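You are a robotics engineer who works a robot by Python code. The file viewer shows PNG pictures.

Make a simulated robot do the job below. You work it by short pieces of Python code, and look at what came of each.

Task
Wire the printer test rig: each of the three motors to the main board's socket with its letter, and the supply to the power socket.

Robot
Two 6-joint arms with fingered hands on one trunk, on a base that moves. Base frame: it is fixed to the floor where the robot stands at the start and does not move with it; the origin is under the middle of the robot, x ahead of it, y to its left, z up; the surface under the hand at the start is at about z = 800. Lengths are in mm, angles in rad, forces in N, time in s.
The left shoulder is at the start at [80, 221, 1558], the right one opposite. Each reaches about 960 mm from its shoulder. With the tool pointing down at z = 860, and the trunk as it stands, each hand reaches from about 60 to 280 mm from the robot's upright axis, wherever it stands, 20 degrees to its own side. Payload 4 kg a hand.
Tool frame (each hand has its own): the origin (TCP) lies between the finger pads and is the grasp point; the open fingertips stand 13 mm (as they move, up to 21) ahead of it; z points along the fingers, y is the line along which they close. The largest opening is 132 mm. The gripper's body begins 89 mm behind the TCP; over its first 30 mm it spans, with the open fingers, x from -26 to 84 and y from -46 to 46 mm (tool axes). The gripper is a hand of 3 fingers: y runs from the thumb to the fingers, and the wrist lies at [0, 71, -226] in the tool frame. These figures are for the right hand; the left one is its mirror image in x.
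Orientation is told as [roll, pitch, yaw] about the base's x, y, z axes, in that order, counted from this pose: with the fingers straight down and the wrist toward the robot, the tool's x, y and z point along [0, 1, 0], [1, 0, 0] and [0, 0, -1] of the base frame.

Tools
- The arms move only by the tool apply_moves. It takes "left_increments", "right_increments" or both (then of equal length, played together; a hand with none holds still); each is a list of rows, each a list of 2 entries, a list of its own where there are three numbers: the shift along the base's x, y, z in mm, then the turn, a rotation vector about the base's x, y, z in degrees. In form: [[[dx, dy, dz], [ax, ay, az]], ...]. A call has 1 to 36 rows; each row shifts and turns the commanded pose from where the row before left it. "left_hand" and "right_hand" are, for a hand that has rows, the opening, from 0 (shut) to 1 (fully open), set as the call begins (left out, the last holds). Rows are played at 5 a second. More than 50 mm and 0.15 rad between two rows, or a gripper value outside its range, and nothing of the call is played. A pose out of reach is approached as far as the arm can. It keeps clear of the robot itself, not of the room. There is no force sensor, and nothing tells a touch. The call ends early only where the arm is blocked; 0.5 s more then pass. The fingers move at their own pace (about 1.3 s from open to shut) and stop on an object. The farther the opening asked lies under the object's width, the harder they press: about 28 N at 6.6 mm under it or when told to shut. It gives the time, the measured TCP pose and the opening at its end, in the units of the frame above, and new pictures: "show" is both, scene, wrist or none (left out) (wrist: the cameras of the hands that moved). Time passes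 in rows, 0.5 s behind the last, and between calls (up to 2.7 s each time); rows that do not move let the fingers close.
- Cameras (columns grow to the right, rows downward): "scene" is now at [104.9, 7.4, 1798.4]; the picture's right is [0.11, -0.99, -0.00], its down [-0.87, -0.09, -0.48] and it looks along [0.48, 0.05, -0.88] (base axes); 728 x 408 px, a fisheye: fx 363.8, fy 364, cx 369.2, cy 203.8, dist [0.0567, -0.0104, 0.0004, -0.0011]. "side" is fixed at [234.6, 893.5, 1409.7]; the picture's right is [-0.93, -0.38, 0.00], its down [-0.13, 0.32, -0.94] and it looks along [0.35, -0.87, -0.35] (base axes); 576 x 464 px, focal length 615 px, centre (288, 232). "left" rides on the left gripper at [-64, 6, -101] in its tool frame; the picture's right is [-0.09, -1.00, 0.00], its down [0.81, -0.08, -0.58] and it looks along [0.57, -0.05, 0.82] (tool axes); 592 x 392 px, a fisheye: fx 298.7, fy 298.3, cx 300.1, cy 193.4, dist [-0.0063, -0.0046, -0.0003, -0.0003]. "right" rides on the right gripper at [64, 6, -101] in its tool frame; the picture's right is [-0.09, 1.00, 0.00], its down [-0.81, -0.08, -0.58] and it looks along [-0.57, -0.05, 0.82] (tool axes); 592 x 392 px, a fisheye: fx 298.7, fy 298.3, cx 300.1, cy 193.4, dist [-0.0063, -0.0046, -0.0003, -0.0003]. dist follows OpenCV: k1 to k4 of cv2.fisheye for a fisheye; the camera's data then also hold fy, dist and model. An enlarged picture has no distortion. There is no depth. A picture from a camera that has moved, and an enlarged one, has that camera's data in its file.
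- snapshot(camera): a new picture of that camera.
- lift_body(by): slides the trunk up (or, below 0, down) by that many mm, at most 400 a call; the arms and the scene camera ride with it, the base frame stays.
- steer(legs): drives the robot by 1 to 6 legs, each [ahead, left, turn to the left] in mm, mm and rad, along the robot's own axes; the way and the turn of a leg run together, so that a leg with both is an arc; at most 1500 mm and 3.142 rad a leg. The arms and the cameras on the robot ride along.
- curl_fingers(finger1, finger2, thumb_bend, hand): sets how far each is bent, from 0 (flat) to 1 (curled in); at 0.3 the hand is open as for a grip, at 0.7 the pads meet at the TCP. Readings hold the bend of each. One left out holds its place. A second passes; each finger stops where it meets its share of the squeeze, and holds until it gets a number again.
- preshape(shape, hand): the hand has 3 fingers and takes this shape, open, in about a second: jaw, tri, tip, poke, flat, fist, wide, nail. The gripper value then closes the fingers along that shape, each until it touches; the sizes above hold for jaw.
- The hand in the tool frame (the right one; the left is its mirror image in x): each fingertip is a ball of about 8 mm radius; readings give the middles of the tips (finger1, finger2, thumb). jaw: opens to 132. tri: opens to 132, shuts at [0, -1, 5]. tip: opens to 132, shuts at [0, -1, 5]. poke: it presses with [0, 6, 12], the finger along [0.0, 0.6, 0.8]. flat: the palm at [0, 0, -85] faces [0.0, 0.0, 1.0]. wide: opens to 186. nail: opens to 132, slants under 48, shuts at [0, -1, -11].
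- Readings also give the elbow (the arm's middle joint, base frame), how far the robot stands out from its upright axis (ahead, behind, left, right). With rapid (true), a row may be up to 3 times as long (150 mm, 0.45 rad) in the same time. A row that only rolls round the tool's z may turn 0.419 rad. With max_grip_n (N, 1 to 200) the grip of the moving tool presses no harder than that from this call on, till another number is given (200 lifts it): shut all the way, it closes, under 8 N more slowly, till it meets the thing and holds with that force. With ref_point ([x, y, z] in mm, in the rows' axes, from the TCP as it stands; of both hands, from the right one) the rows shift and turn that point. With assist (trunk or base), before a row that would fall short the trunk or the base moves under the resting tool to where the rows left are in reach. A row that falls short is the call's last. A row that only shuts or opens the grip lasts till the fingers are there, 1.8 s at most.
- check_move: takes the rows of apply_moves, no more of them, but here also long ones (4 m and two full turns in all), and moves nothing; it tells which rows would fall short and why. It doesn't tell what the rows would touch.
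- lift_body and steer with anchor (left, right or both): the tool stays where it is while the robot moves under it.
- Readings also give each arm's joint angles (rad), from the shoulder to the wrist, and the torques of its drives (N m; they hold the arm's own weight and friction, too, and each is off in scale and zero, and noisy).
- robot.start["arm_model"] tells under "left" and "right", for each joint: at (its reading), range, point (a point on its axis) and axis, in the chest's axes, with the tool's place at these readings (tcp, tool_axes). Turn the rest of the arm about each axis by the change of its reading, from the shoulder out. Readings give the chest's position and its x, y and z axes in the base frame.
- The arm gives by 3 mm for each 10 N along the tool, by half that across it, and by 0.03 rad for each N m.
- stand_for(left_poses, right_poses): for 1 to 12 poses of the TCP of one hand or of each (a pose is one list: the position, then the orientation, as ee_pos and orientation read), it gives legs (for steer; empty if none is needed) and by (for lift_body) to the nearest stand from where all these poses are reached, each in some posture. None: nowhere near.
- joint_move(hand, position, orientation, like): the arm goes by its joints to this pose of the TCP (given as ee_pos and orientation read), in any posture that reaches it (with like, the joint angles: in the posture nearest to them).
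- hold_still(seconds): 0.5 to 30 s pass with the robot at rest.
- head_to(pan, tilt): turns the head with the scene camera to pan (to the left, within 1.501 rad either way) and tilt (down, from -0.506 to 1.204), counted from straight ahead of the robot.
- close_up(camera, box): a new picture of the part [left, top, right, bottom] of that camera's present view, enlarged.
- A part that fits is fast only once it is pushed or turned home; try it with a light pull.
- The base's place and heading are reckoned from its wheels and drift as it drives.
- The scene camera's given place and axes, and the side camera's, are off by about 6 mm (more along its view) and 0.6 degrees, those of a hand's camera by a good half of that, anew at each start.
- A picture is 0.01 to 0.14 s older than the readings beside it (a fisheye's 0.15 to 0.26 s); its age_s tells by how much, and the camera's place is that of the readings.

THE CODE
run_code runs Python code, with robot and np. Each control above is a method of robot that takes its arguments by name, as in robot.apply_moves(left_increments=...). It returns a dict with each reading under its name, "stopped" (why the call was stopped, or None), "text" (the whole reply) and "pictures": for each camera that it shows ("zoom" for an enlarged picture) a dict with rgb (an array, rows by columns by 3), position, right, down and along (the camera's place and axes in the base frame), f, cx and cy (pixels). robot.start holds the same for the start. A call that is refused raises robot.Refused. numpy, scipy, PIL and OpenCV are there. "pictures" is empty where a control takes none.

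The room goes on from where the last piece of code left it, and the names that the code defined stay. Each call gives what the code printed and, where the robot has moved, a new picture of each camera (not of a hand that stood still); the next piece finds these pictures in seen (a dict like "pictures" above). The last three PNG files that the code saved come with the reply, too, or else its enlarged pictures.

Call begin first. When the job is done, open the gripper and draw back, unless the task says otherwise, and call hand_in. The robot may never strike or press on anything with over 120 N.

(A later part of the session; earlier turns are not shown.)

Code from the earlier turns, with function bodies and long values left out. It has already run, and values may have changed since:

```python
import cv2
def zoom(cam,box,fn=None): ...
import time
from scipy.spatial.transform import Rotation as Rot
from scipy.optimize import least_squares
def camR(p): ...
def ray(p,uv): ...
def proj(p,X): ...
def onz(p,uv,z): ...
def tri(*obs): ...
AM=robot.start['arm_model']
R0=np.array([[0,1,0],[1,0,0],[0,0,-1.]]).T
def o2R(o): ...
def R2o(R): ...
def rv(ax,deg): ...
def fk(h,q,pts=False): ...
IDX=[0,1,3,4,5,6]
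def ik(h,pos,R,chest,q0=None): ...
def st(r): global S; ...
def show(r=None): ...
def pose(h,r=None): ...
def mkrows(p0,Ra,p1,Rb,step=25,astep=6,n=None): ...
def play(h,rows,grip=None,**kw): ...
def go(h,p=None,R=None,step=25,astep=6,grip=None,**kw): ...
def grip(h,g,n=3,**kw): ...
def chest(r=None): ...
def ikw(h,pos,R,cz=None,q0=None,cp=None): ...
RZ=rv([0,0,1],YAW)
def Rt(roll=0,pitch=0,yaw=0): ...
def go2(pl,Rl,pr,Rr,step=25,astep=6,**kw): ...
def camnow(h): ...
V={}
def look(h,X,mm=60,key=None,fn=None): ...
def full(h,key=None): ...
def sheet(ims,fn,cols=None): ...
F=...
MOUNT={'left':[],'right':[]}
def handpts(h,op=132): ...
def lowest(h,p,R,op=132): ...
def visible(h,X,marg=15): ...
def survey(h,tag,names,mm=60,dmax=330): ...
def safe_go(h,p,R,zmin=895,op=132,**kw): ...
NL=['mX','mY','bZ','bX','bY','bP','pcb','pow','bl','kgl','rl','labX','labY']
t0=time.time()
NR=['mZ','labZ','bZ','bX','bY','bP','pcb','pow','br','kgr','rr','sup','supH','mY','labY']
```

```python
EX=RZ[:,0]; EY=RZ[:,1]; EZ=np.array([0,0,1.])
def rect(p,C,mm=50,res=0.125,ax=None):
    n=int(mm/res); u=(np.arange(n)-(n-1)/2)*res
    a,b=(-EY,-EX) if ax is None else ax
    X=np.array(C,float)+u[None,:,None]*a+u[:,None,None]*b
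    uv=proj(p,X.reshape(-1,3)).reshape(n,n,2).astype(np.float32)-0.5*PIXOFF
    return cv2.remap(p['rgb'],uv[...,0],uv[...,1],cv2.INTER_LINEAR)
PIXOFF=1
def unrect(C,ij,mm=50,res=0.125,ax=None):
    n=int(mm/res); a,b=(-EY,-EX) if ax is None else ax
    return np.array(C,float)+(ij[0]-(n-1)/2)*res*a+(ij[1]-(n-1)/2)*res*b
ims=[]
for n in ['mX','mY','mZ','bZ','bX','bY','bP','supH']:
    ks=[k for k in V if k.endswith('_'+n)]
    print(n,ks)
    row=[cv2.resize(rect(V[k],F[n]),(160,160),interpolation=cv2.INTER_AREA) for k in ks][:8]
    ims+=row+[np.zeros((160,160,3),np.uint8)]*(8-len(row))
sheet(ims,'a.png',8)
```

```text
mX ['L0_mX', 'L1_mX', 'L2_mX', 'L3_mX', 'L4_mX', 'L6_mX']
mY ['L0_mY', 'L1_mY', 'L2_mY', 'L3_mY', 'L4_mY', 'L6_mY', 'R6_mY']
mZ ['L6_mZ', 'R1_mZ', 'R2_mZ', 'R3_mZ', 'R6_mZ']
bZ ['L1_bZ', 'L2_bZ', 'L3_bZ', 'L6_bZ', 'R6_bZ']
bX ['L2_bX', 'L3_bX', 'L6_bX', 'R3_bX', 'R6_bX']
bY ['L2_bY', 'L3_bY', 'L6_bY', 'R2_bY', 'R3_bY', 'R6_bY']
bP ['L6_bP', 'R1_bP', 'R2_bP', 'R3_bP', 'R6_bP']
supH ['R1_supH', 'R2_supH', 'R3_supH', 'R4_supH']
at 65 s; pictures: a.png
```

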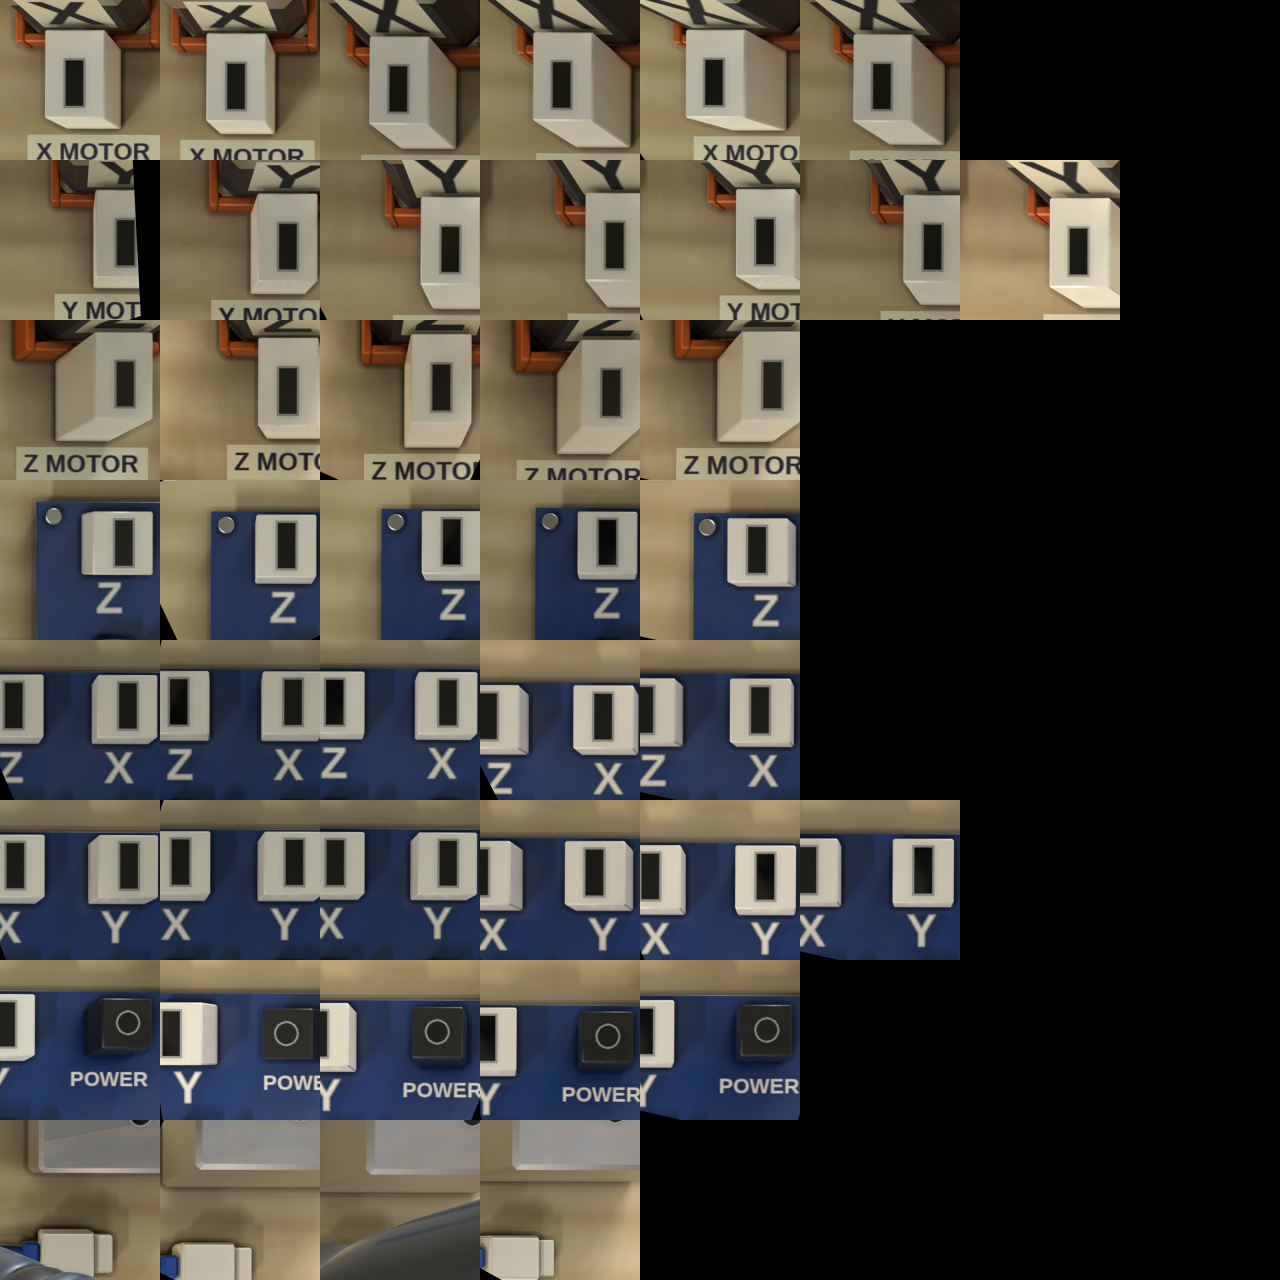

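```python
F.update(mX=[771,201,831],mY=[779,122,831],mZ=[799,-110,831],bZ=[733,56,832],bX=[737,20,832],bY=[741,-15,832],bP=[745,-51,834],supH=[766,-181,838])
def slot(p,C,mm=32,res=0.1,dbg=False):
    im=rect(p,C,mm,res); g=cv2.GaussianBlur(im.astype(np.float32).mean(2),(0,0),1.0)
    valid=im.sum(2)>0
    hi=np.percentile(g,85); m=((g<0.38*hi)&valid).astype(np.uint8)
    n,lab,stt,cen=cv2.connectedComponentsWithStats(m)
    best=None
    for i in range(1,n):
        w,h_,A=stt[i,2]*res,stt[i,3]*res,stt[i,4]*res*res
        if 4.5<w<7.5 and 12.5<h_<16.5 and A>0.82*w*h_:
            mk=(lab==i).astype(np.uint8)
            if not valid[cv2.dilate(mk,np.ones((15,15)))>0].all(): continue
            d=np.linalg.norm(cen[i]-len(g)/2)
            if best is None or d<best[0]: best=(d,cen[i],w,h_,mk)
    if best is None: return None
    X=unrect(C,best[1],mm,res)
    mo=cv2.moments(best[4]); ang=0.5*np.degrees(np.arctan2(2*mo['mu11'],mo['mu02']-mo['mu20']))
    return proj(p,X),X,(12*mo['mu20']/mo['m00'])**.5*res,(12*mo['mu02']/mo['m00'])**.5*res,ang
OBS=[]
for n in ['mX','mY','mZ','bZ','bX','bY']:
    for k in V:
        if k.endswith('_'+n):
            s=slot(V[k],F[n])
            if s: OBS.append((k,n,s[0])); print(k,s[1],np.round(s[2:],2))
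def corr(p,d):
    R=camR(p); q=dict(p); Rn=R@Rot.from_rotvec(d[3:]).as_matrix()
    q.update(position=p['position']+R@d[:3],right=Rn[:,0],down=Rn[:,1],along=Rn[:,2]); return q
def BA(OBS,perview=0):
    names=sorted({o[1] for o in OBS}); tags=sorted({o[0].split('_')[0] for o in OBS})
    def f(x):
        r=[]
        for k,n,uv in OBS:
            p=V[k]; d=x[:6] if p['h']=='left' else x[6:12]
            c=corr(p,d); X=x[12+3*names.index(n):][:3]
            if perview: c['position']=c['position']+x[12+3*len(names)+3*tags.index(k.split('_')[0]):][:3]
            r+=list((proj(c,X)-uv)/p['f']*np.linalg.norm(X-c['position'])/0.1)
        r+=list(x[0:3]/3)+list(x[6:9]/3)+list(x[3:6]/0.006)+list(x[9:12]/0.006)
        if perview: r+=list(x[12+3*len(names):]/perview)
        return np.array(r)
    x0=np.r_[np.zeros(12),np.ravel([F[n] for n in names]),np.zeros(3*len(tags) if perview else 0)]
    s=least_squares(f,x0); x=s.x
    print('rms mm',0.1*np.sqrt((s.fun[:2*len(OBS)]**2).mean()),'L',x[:3],np.degrees(x[3:6]),'R',x[6:9],np.degrees(x[9:12]))
    print('sd',np.sqrt(np.diag(np.linalg.inv(s.jac.T@s.jac)))[:18])
    P={n:x[12+3*i:][:3] for i,n in enumerate(names)}; print(P)
    if perview: print(dict(zip(tags,x[12+3*len(names):].reshape(-1,3))))
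    return {'left':x[:6],'right':x[6:12]},P
D,P=BA(OBS); D2,P2=BA(OBS,0.7)
```

```text
L0_mX [771.04 200.96 831.  ] [ 5.5  14.29 -0.12]
L1_mX [770.1  200.25 831.  ] [ 5.5  14.24  0.1 ]
L2_mX [769.6  199.78 831.  ] [ 5.49 14.18  0.15]
L3_mX [770.97 199.12 831.  ] [ 5.53 14.26 -0.15]
L4_mX [771.23 201.58 831.  ] [ 5.49 14.19  0.  ]
L6_mX [770.39 198.86 831.  ] [ 5.48 14.11 -0.17]
L1_mY [778.97 120.75 831.  ] [ 5.46 14.17 -0.29]
L2_mY [778.34 120.26 831.  ] [ 5.5  14.1   0.01]
L3_mY [779.73 119.22 831.  ] [ 5.5  14.21  0.04]
L4_mY [780.33 122.36 831.  ] [ 5.41 14.13 -0.08]
L6_mY [779.07 119.73 831.  ] [ 5.47 14.04 -0.21]
R6_mY [777.16 124.21 831.  ] [ 5.57 14.37 -0.25]
L6_mZ [ 804.08 -110.14  831.  ] [ 5.35 13.88 -0.19]
R1_mZ [ 801.77 -110.43  831.  ] [ 5.5  14.19 -0.01]
R2_mZ [ 802.87 -108.52  831.  ] [ 5.57 14.4  -0.49]
R3_mZ [ 801.58 -112.06  831.  ] [ 5.54 14.37 -0.38]
R6_mZ [ 803.99 -112.14  831.  ] [ 5.59 14.38 -0.09]
L1_bZ [733.84  57.   832.  ] [ 5.4  14.09 -0.02]
L2_bZ [733.14  56.06 832.  ] [ 5.49 14.08 -0.04]
L3_bZ [734.47  54.61 832.  ] [ 5.49 14.18 -0.01]
L6_bZ [734.22  55.91 832.  ] [ 5.45 14.03 -0.31]
R6_bZ [731.48  58.87 832.  ] [ 5.53 14.38 -0.35]
L2_bX [737.08  20.61 832.  ] [ 5.4  14.09  0.01]
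L3_bX [738.42  19.15 832.  ] [ 5.39 14.16  0.09]
L6_bX [738.07  20.73 832.  ] [ 5.4  13.9   0.02]
R3_bX [733.57  21.77 832.  ] [ 5.5  14.19 -0.03]
R6_bX [735.46  22.92 832.  ] [ 5.53 14.33 -0.45]
L2_bY [741.12 -14.78 832.  ] [ 5.39 14.08  0.04]
L3_bY [742.4  -16.25 832.  ] [ 5.4  14.09  0.  ]
L6_bY [741.96 -14.37 832.  ] [ 5.37 13.96 -0.26]
R2_bY [738.56 -10.4  832.  ] [ 5.5  14.2   0.03]
R3_bY [737.67 -14.02 832.  ] [ 5.49 14.19 -0.11]
R6_bY [739.51 -13.11 832.  ] [ 5.5  14.32  0.06]
rms mm 0.4626741911009214 L [ 1.9   1.59 -2.56] [ 0.31 -0.17 -0.06] R [1.89 2.27 3.12] [ 0.   -0.28  0.43]
sd [0.22 0.21 0.07 0.   0.   0.   0.38 0.32 0.13 0.   0.   0.   0.11 0.08 0.29 0.1  0.08 0.2 ]
{'bX': array([735.97,  19.67, 834.15]), 'bY': array([739.33, -15.37, 835.75]), 'bZ': array([732.25,  55.42, 832.35]), 'mX': array([769.49, 200.43, 830.09]), 'mY': array([777.97, 119.98, 831.4 ]), 'mZ': array([ 803.33, -112.79,  830.68])}
rms mm 0.03247341481251121 L [ 0.96  2.01 -2.24] [ 0.22 -0.12 -0.04] R [2.73 3.   3.15] [ 0.31 -0.19  0.15]
sd [0.93 0.8  0.79 0.   0.   0.   1.08 0.94 0.97 0.   0.   0.   0.88 0.79 1.19 0.89 0.81 1.2 ]
{'bX': array([736.96,  20.78, 832.31]), 'bY': array([740.97, -14.88, 832.26]), 'bZ': array([733.12,  56.48, 831.87]), 'mX': array([769.52, 200.77, 831.72]), 'mY': array([778.37, 120.97, 831.7 ]), 'mZ': array([ 804.2 , -112.32,  831.32])}
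{'L0': array([-0.29, -0.13, -0.11]), 'L1': array([ 0.69, -0.17, -0.34]), 'L2': array([ 0.88,  0.5 , -0.55]), 'L3': array([-0.12,  1.1 , -0.71]), 'L4': array([-0.54, -0.4 ,  0.36]), 'L6': array([-0.38, -0.46,  1.54]), 'R1': array([-0.1 ,  0.35,  0.02]), 'R2': array([ 0.64, -1.06, -0.18]), 'R3': array([-0.18,  0.3 , -0.01]), 'R6': array([-0.61, -0.03, -0.01])}
at 65 s; pictures: none, as the robot has not moved
```

```python
D=D2; F.update(P2)
OFF={'L0':[-0.29,-0.13,-0.11],'L1':[0.69,-0.17,-0.34],'L2':[0.88,0.5,-0.55],'L3':[-0.12,1.1,-0.71],'L4':[-0.54,-0.4,0.36],'L6':[-0.38,-0.46,1.54],'R1':[-0.1,0.35,0.02],'R2':[0.64,-1.06,-0.18],'R3':[-0.18,0.3,-0.01],'R6':[-0.61,-0.03,-0.01]}
def C_(k):
    p=V[k]; c=corr(p,D[p['h']]) if p['h'] in D else dict(p)
    c['position']=c['position']+np.array(OFF.get(k.split('_')[0].rstrip('xp'),[0,0,0])); return c
def grid(im,step=50):
    im=im.copy()
    for u in range(0,im.shape[1],step):
        cv2.line(im,(u,0),(u,6),(255,255,0),1); cv2.putText(im,str(u),(u+2,16),cv2.FONT_HERSHEY_SIMPLEX,0.33,(255,255,0),1)
    for v in range(step,im.shape[0],step):
        cv2.line(im,(0,v),(6,v),(255,255,0),1); cv2.putText(im,str(v),(8,v+4),cv2.FONT_HERSHEY_SIMPLEX,0.33,(255,255,0),1)
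    return im
sheet(['L1_kgl','L2_kgl','L4_kgl','L0_kgl'],'a.png',2)
sheet([grid(rect(C_(k),[622,185,817],60,0.1)) for k in ['L1_kgl','L2_kgl','L4_kgl','L0_kgl']],'b.png',2)
```

```text
at 65 s; pictures: a.png, b.png
```

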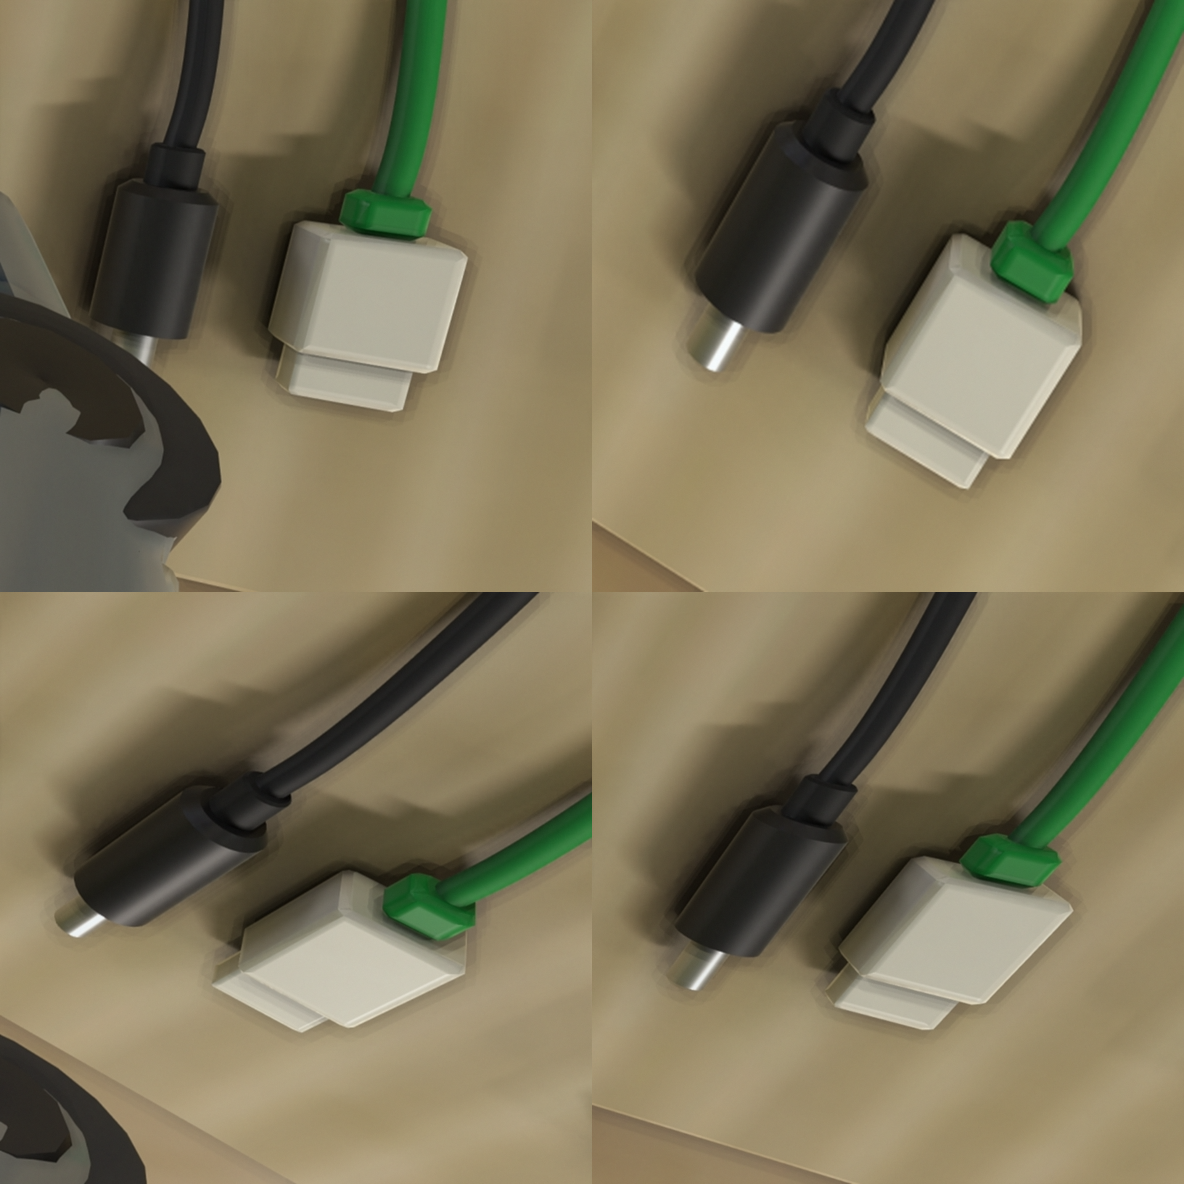

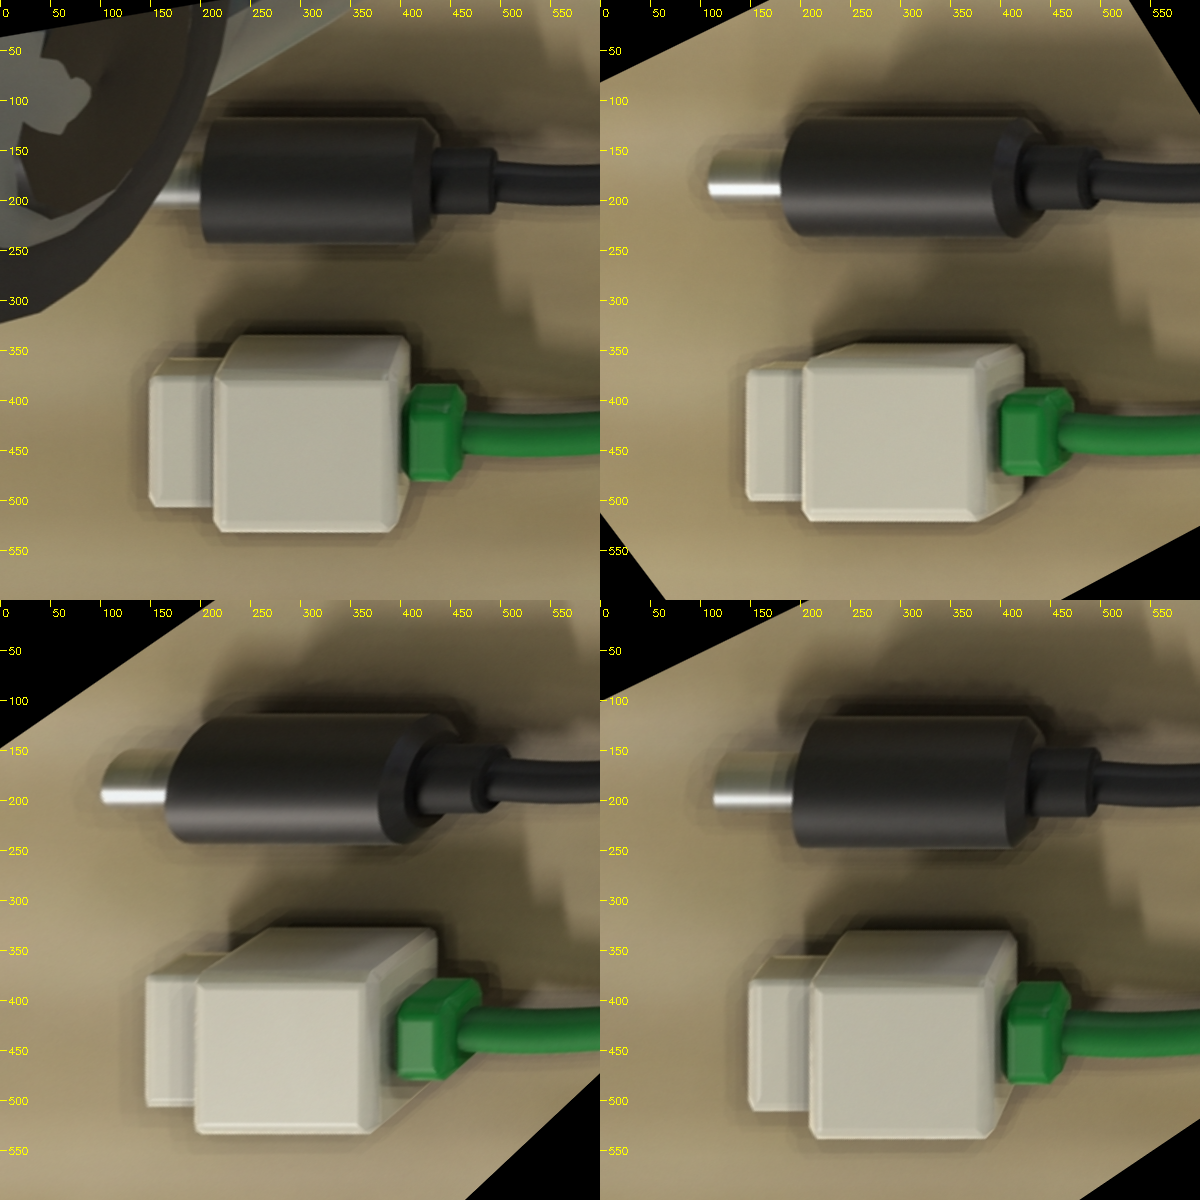

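```python
ORG=np.array([737.0,20.8,0])
def rig(X): return (np.array(X,float)-ORG)@RZ
def wld(x): return np.array(x,float)@RZ.T+ORG
def trr(C,mm,res,**kw):
    obs=[(C_(k),proj(C_(k),unrect(C,ij,mm,res))) for k,ij in kw.items()]
    X,e=tri(*obs); return rig(X),e
C=[622,185,817]
print('top front near',trr(C,60,.1,L1_kgl=(215,531),L2_kgl=(203,520),L4_kgl=(195,533),L0_kgl=(210,538)))
print('nose top near',trr(C,60,.1,L1_kgl=(149,506),L2_kgl=(147,500),L4_kgl=(146,506),L0_kgl=(149,510)))
print('bottom back far',trr(C,60,.1,L1_kgl=(409,335),L2_kgl=(424,344),L4_kgl=(437,327),L0_kgl=(417,330)))
print('cable in',trr(C,60,.1,L1_kgl=(462,434),L2_kgl=(464,433),L4_kgl=(467,432),L0_kgl=(464,435)))
print('black cable in',trr(C,60,.1,L1_kgl=(497,184),L2_kgl=(495,180),L4_kgl=(496,180),L0_kgl=(496,185)))
for n in P2: print(n,rig(P2[n]))
sheet(['L0x','L1_mX','L4_mX','L1_labX','L4_labX','L3_labX'],'a.png',3)
```

```text
top front near (array([-116.57,  183.83,  820.91]), array([0.11, 0.12, 0.21, 0.21]))
nose top near (array([-115.37,  190.88,  818.27]), array([0.2 , 0.24, 0.19, 0.26]))
bottom back far (array([-100.74,  165.99,  812.14]), array([0.16, 0.11, 0.19, 0.23]))
cable in (array([-108.96,  160.03,  816.57]), array([0.14, 0.16, 0.15, 0.2 ]))
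black cable in (array([-83.48, 156.52, 817.5 ]), array([0.16, 0.13, 0.27, 0.2 ]))
bX [ -0.04  -0.02 832.31]
bY [ -0.16 -35.9  832.26]
bZ [  0.25  35.89 831.87]
mX [ 52.99 175.04 831.72]
mY [ 52.61  94.75 831.7 ]
mZ [  51.45 -139.96  831.32]
at 65 s; pictures: a.png
```

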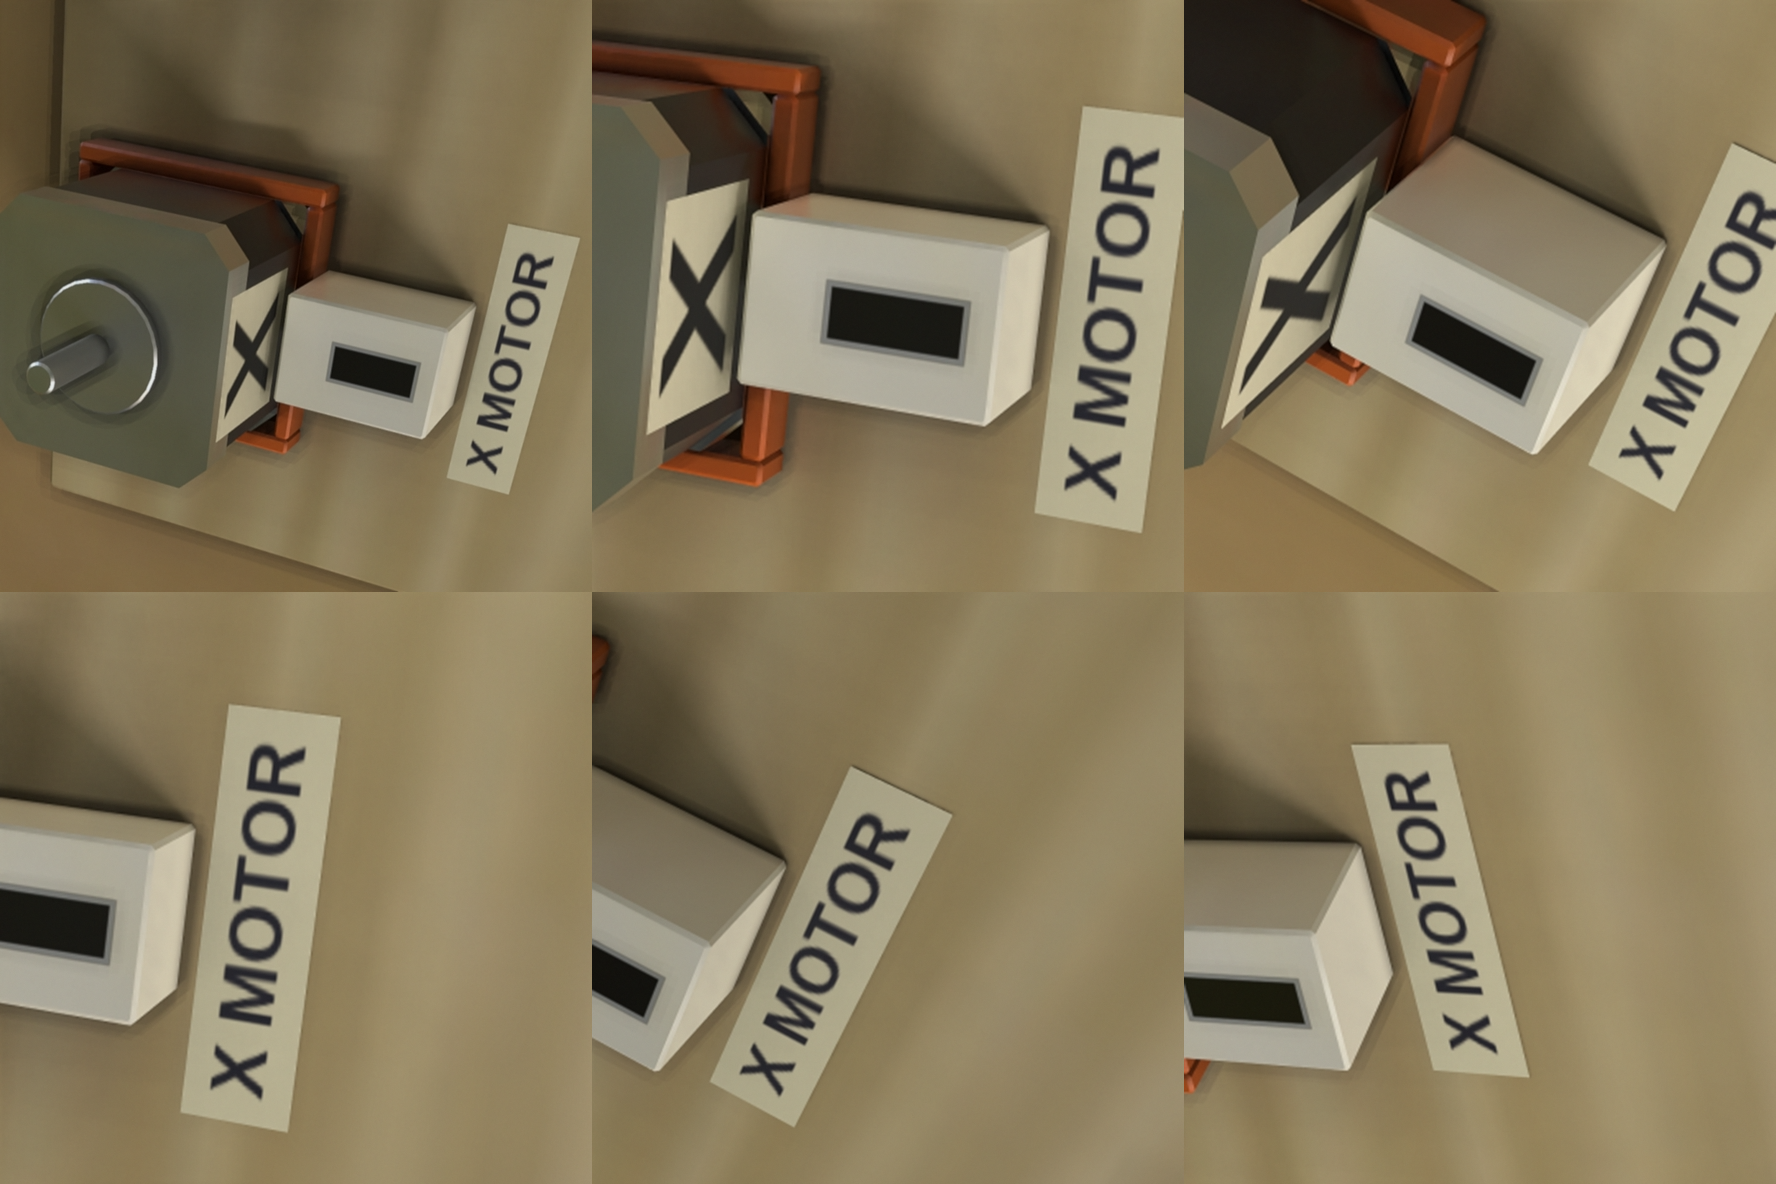

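```python
def trp(**kw):
    X,e=tri(*[(C_(k),uv) for k,uv in kw.items()]); return rig(X),e
print('label',trp(L0x=(447,479),L1_labX=(181,520),L4_labX=(118,489),L3_labX=(250,478)))
print('label',trp(L0x=(579,238),L1_labX=(341,125),L4_labX=(360,222),L3_labX=(265,152)))
print('sock top far-right',trp(L0x=(289,295),L1_mX=(162,212),L4_mX=(184,212)))
print('sock top near-left',trp(L0x=(424,438),L1_mX=(393,425),L4_mX=(351,454)))
print('motor top front right',trp(L0x=(229,268),L1_mX=(69,165),L4_mX=(72,228)))
print('motor top side',trp(L0x=(207,224),L1_mX=(31,104),L4_mX=(46,168)))
print('shaft',tri((C_('L0x'),(40,377)),(C_('L1'),(268,202)),(C_('L4'),(301,102)),(C_('L3'),(312,306))))
print('frame',trp(L0x=(330,206),L1_mX=(216,93),L4_mX=(280,66)))
ims=[grid(rect(C_(k),wld([0,-72,835.]),40,0.1)) for k in ['L6_bP','R1_bP','R3_bP']]+[grid(rect(C_(k),[775,-180,838],60,0.15)) for k in ['R1_sup','R2_sup','R4_sup']]
sheet(ims,'a.png',3)
ims=[grid(rect(C_(k),wld([-20,0,812.]),480,0.4)) for k in ['L2','R2']]
cv2.imwrite('b.png',np.where(ims[0].sum(2,keepdims=True)*(np.arange(1200)<600)[None,:,None]>0,ims[0],ims[1])[300:1000,:,::-1])
```

```text
label (array([ 40.39, 198.57, 811.1 ]), array([0.8 , 0.37, 0.32, 0.17]))
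label (array([ 28.24, 152.19, 811.15]), array([1.  , 0.41, 0.28, 0.36]))
sock top far-right (array([ 70.21, 165.6 , 831.19]), array([0.91, 0.4 , 0.52]))
sock top near-left (array([ 42.72, 184.44, 830.7 ]), array([0.72, 0.18, 0.55]))
motor top front right (array([ 73.76, 158.59, 850.88]), array([1.13, 0.82, 0.32]))
motor top side (array([ 77.78, 152.83, 851.8 ]), array([1.17, 0.78, 0.42]))
shaft (array([820.96, 214.88, 846.09]), array([4.44, 2.81, 3.64, 5.88]))
frame (array([ 69.56, 153.45, 817.77]), array([1.04, 0.25, 0.81]))
at 65 s; pictures: a.png, b.png
```

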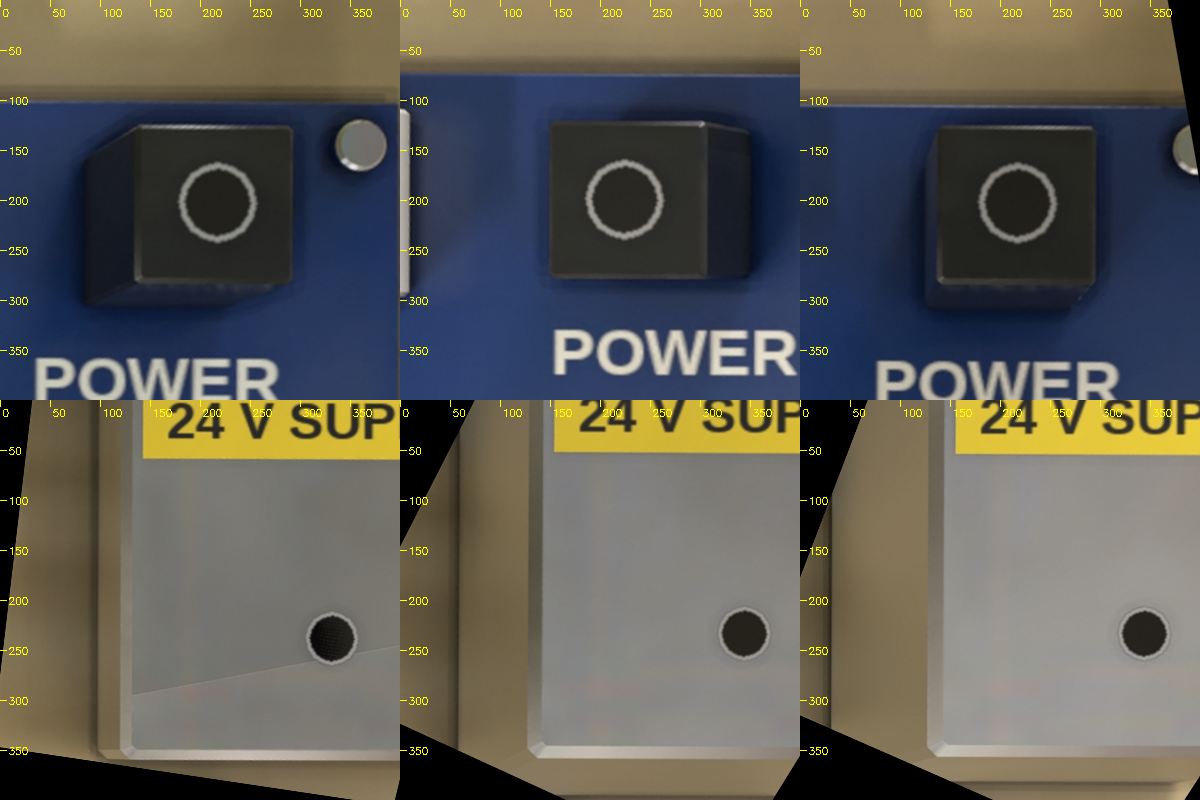

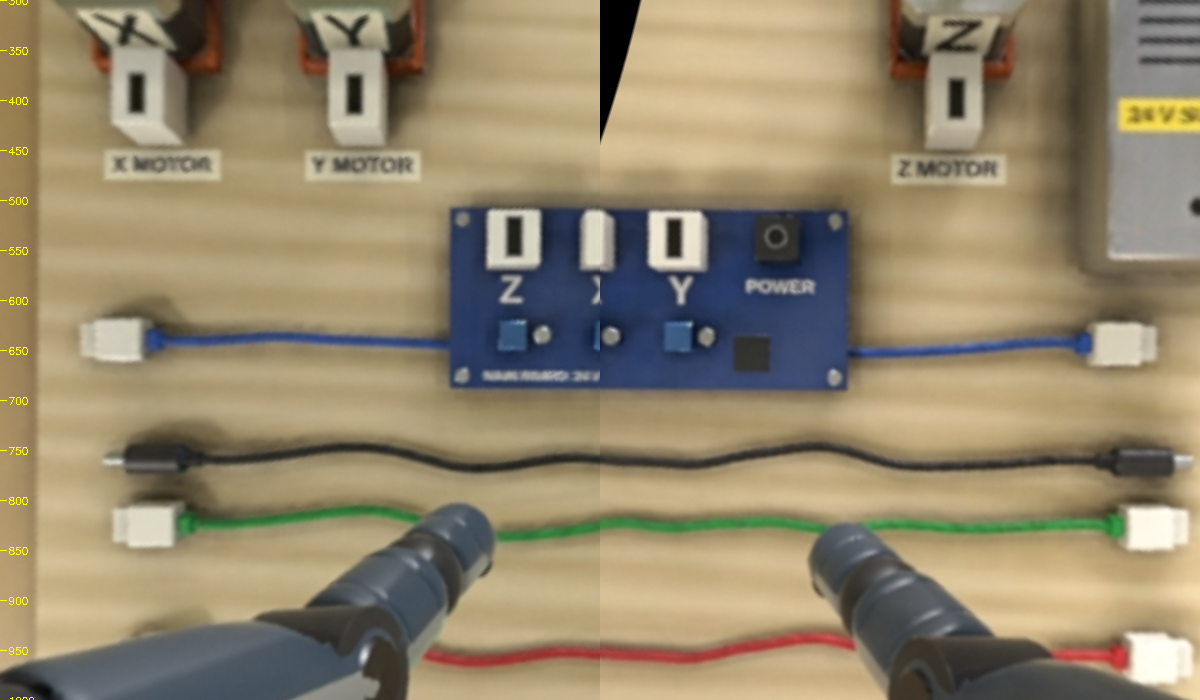

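```python
print('bP',trr(wld([0,-72,835.]),40,.1,L6_bP=(218,202),R1_bP=(225,199),R3_bP=(218,202)))
print('sup',trr([775,-180,838],60,.15,R1_sup=(332,238),R2_sup=(344,233),R4_sup=(344,233)))
print('supcorner',trr([775,-180,838],60,.15,R1_sup=(132,350),R2_sup=(142,346),R4_sup=(143,345)))
print('pcb P',trr(wld([0,-72,835.]),40,.1,L6_bP=(37,359),R1_bP=(155,331),R3_bP=(78,362)))
go('right',[760,-200,960],Rt(20,-25))
go('left',[720,230,950],Rt(0,-25))
show()
def handview(h,xoff=0):
    t,R=pose(h); c=t+R@np.array([xoff,0,-60.])
    p=look('side',c,260)
    return grid(rect(p,c,260,0.5,ax=(R[:,1],R[:,2])),40)
ims=[]
for b in [(0.65,0.65,0.65),(0.0,0.66,0.66),(1.0,0.66,0.66),(0.85,0.5,0.5)]:
    r=st(robot.curl_fingers(finger1=b[0],finger2=b[1],thumb_bend=b[2],hand='left')); r=st(robot.hold_still(seconds=1))
    print(b,r['left_bend'],r['left_fingertips'],r['left_opening'],r['left_shape'])
    ims.append(handview('left'))
sheet(ims,'a.png',2)
```

```text
bP (array([  0.01, -74.12, 834.09]), array([0.14, 0.08, 0.17]))
sup (array([   8.56, -222.84,  841.94]), array([0.2 , 0.47, 0.28]))
supcorner (array([  -7.92, -193.36,  841.69]), array([0.15, 0.37, 0.26]))
pcb P (array([-13.63, -61.11, 820.69]), array([0.16, 0.12, 0.2 ]))
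go right err [-6.8 63.3 -3.4] 6.113409841558719
left [720.3, 229.6, 949.0] [ -0.34 -24.92   6.82] 131.4 jaw [-0.04, 0.344, 0.0, 1.393, 0.019, -1.995, 0.045]
right [752.9, -136.4, 956.5] [ 26.53 -23.89   2.98] 132.0 jaw [0.094, 0.344, 0.0, 1.351, 0.377, -2.009, -0.175]
chest [131.1, -39.1, 1505.1] base [125.6, -39.1, 0.122] t 67.9
(0.65, 0.65, 0.65) [0.65, 0.65, 0.65] [[-11.9, 16.1, 5.9], [11.9, 16.3, 6.0], [0.1, -18.1, 4.4]] 21.0 fingers
(0.0, 0.66, 0.66) [0.01, 0.66, 0.67] [[-12.3, 103.1, -13.1], [12.6, 14.1, 6.1], [-0.1, -16.1, 5.4]] 106.1 fingers
(1.0, 0.66, 0.66) [0.79, 0.66, 0.66] [[-11.8, -11.3, -4.4], [12.6, 14.1, 6.1], [-0.2, -17.2, 4.6]] 1.2 fingers
(0.85, 0.5, 0.5) [0.85, 0.5, 0.5] [[-11.5, -13.3, -17.0], [12.4, 41.4, 5.5], [-0.1, -41.6, 3.9]] 21.8 fingers
at 77 s; pictures: scene, right, left, side, a.png
```

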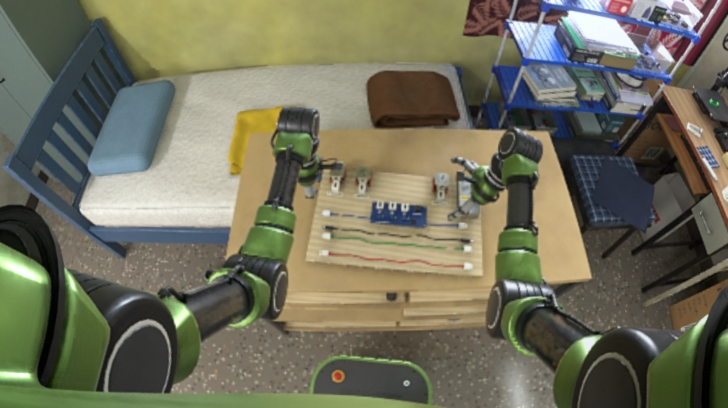

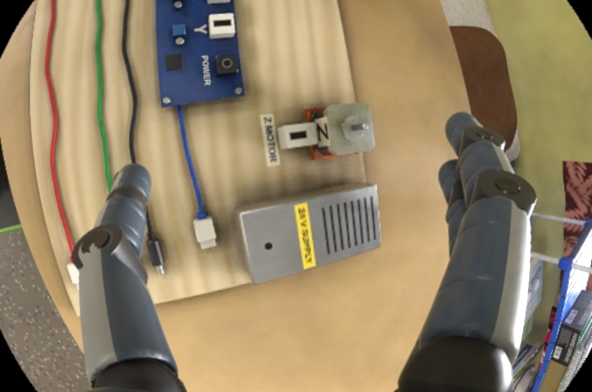

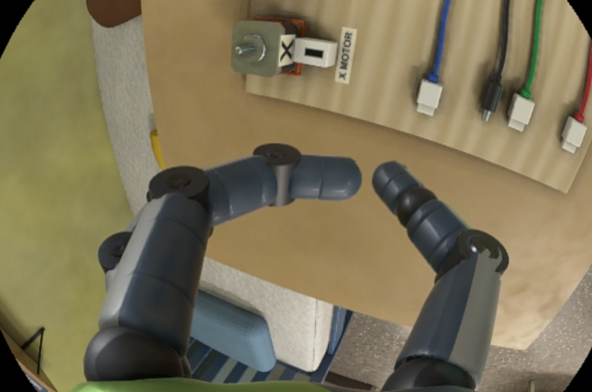

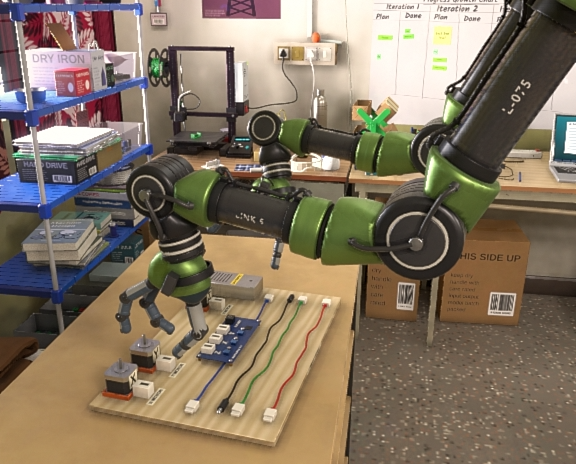

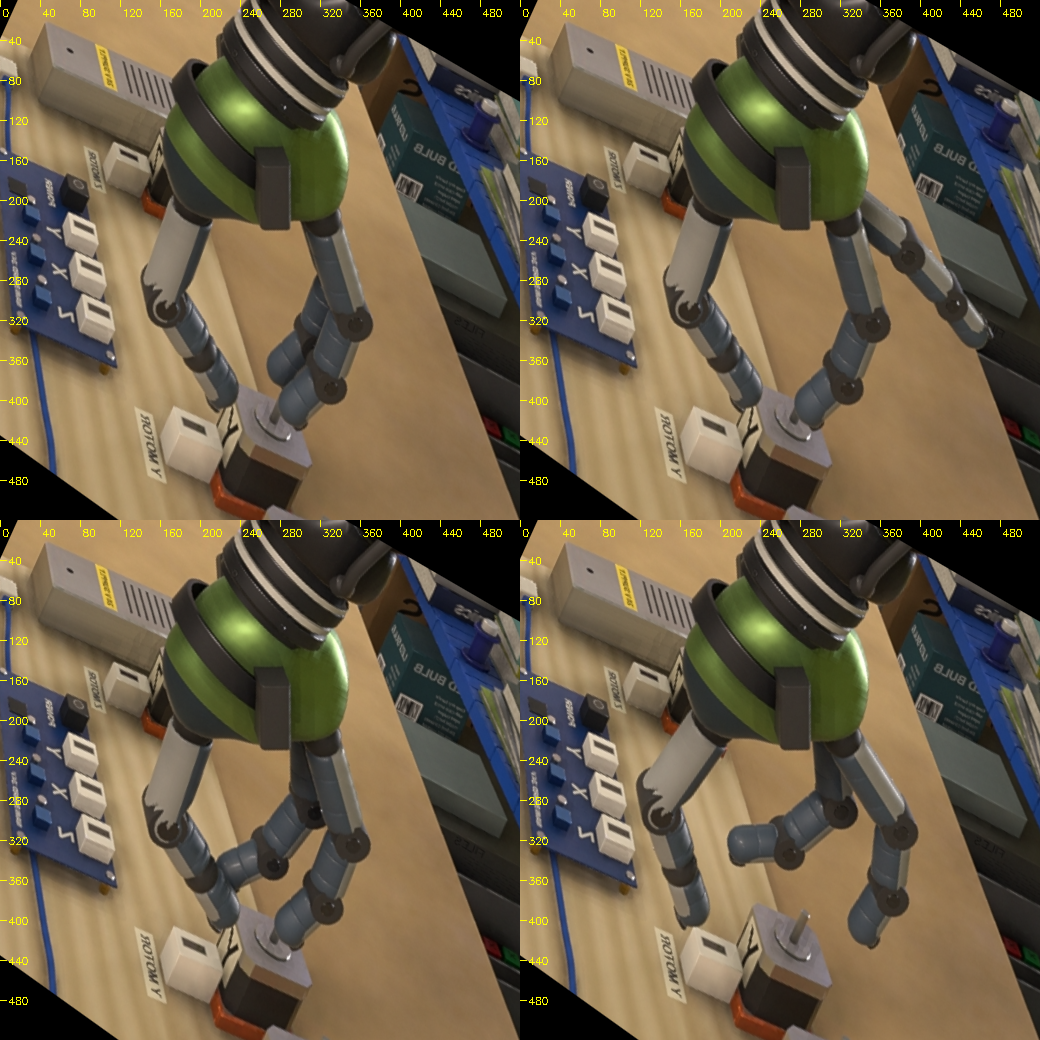

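```python
ims=[]
for b in [(1.0,0.5,0.5),(1.0,0.66,0.66),(1.0,0.4,0.4),(0.66,1.0,0.4),(0.66,1.0,0.66),(0.3,0.3,0.3)]:
    r=st(robot.curl_fingers(finger1=b[0],finger2=b[1],thumb_bend=b[2],hand='left')); r=st(robot.hold_still(seconds=0.6))
    print(b,r['left_bend'],r['left_fingertips'],r['left_opening'],r['left_shape'])
    ims.append(handview('left'))
sheet([ims[1],ims[4],ims[5]],'a.png',3)
def rod(a,t):
    K=np.array([[0,-a[2],a[1]],[a[2],0,-a[0]],[-a[1],a[0],0]]); return np.eye(3)+np.sin(t)*K+(1-np.cos(t))*K@K
KM={h:dict(p=np.array(AM[h]['point'])[IDX],a=np.array([np.array(AM[h]['axis'][i])/np.linalg.norm(AM[h]['axis'][i]) for i in IDX]),at=np.array(AM[h]['at'])[IDX],rg=np.array(AM[h]['range'])[IDX],tcp=np.array(AM[h]['tcp']),R=Rot.from_matrix(np.array(AM[h]['tool_axes']).T).as_matrix()) for h in AM}
def fk6(h,x):
    m=KM[h]; R=np.eye(3); t=np.zeros(3); P=np.zeros((6,3)); A=np.zeros((6,3))
    for i in range(6):
        P[i]=R@m['p'][i]+t; A[i]=R@m['a'][i]; Ri=rod(m['a'][i],x[i]-m['at'][i])
        t=t+R@(m['p'][i]-Ri@m['p'][i]); R=R@Ri
    return R@m['tcp']+t,R@m['R'],P,A
def lg(R):
    v=np.array([R[2,1]-R[1,2],R[0,2]-R[2,0],R[1,0]-R[0,1]])/2; s=np.linalg.norm(v); c=(np.trace(R)-1)/2
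    return v*np.arctan2(s,c)/s if s>1e-6 else (v if c>0 else Rot.from_matrix(R).as_rotvec())
def ik6(h,pos,R,x0,it=40):
    x=np.array(x0,float); rg=KM[h]['rg'].copy(); rg[2,0]=0.23
    for k in range(it):
        p,Rr,P,A=fk6(h,x); e=np.r_[pos-p,250*lg(R@Rr.T)]
        if np.linalg.norm(e)<0.05: break
        J=np.vstack([np.cross(A,p-P).T,250*A.T])
        dx=J.T@np.linalg.solve(J@J.T+100*np.eye(6),e); n=np.abs(dx).max()
        x=np.clip(x+dx*min(1,0.5/n),rg[:,0],rg[:,1])
    return x,np.linalg.norm(e)
def margin(h,x):
    rg=KM[h]['rg'].copy(); rg[2,0]=0.3
    return np.minimum(x-rg[:,0],rg[:,1]-x).min()
SEEDS=[np.array([0,0.4,1.2,a,b,c]) for a,b,c in [(0,-1.5,0),(0.8,-1,1.8),(-0.8,-1,-1.8),(0.8,-1,-1.8),(-0.8,-1,1.8),(1.5,1,0),(-1.5,1,0)]]
def ikr(h,pr,Rr,cb,x0=None):
    # all in rig frame; cb = chest (x,y,z,heading deg)
    C=rv([0,0,1],cb[3]) if len(cb)>3 else np.eye(3)
    pos=C.T@(np.array(pr,float)-np.array(cb[:3])); R=C.T@Rr; best=None
    for s in ([x0] if x0 is not None else SEEDS):
        x,e=ik6(h,pos,R,s); sc=margin(h,x) if e<0.5 else -e/100
        if best is None or sc>best[1]: best=(x,sc)
        if sc>0 and x0 is None and x[4]<0: break
    return best
print('chest in rig',rig(chest()[0]))
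t0=time.time(); print(ikr('left',rig([580,160,820]),R0,[-609,10,1540]),time.time()-t0)
```

```text
(1.0, 0.5, 0.5) [1.0, 0.5, 0.5] [[-12.3, -22.6, -43.9], [12.4, 41.4, 5.5], [-0.1, -41.6, 3.9]] 38.3 fingers
(1.0, 0.66, 0.66) [1.0, 0.66, 0.67] [[-12.3, -22.6, -43.9], [11.8, 14.5, 5.3], [-0.3, -14.6, 4.1]] 35.2 fingers
(1.0, 0.4, 0.4) [1.0, 0.4, 0.4] [[-12.3, -22.6, -43.9], [12.5, 57.4, 5.9], [0.2, -57.9, 3.5]] 46.7 fingers
(0.66, 1.0, 0.4) [0.69, 0.94, 0.4] [[-12.1, 11.0, 3.3], [12.5, -22.8, -31.0], [0.2, -57.9, 3.5]] 55.2 fingers
(0.66, 1.0, 0.66) [0.66, 1.0, 0.66] [[-11.6, 13.6, 4.6], [11.7, -21.6, -44.4], [-0.3, -15.9, 4.1]] 17.3 fingers
(0.3, 0.3, 0.3) [0.3, 0.5, 0.29] [[-12.1, 73.9, 5.3], [11.8, 42.0, 4.1], [-0.2, -75.0, 3.7]] 133.8 fingers
chest in rig [-609.87   11.07 1504.7 ]
(array([-0.16,  0.35,  0.86,  0.11, -1.9 ,  0.16]), np.float64(0.10580572389375154)) 0.002532482147216797
at 88 s; pictures: scene, left, side, a.png
```

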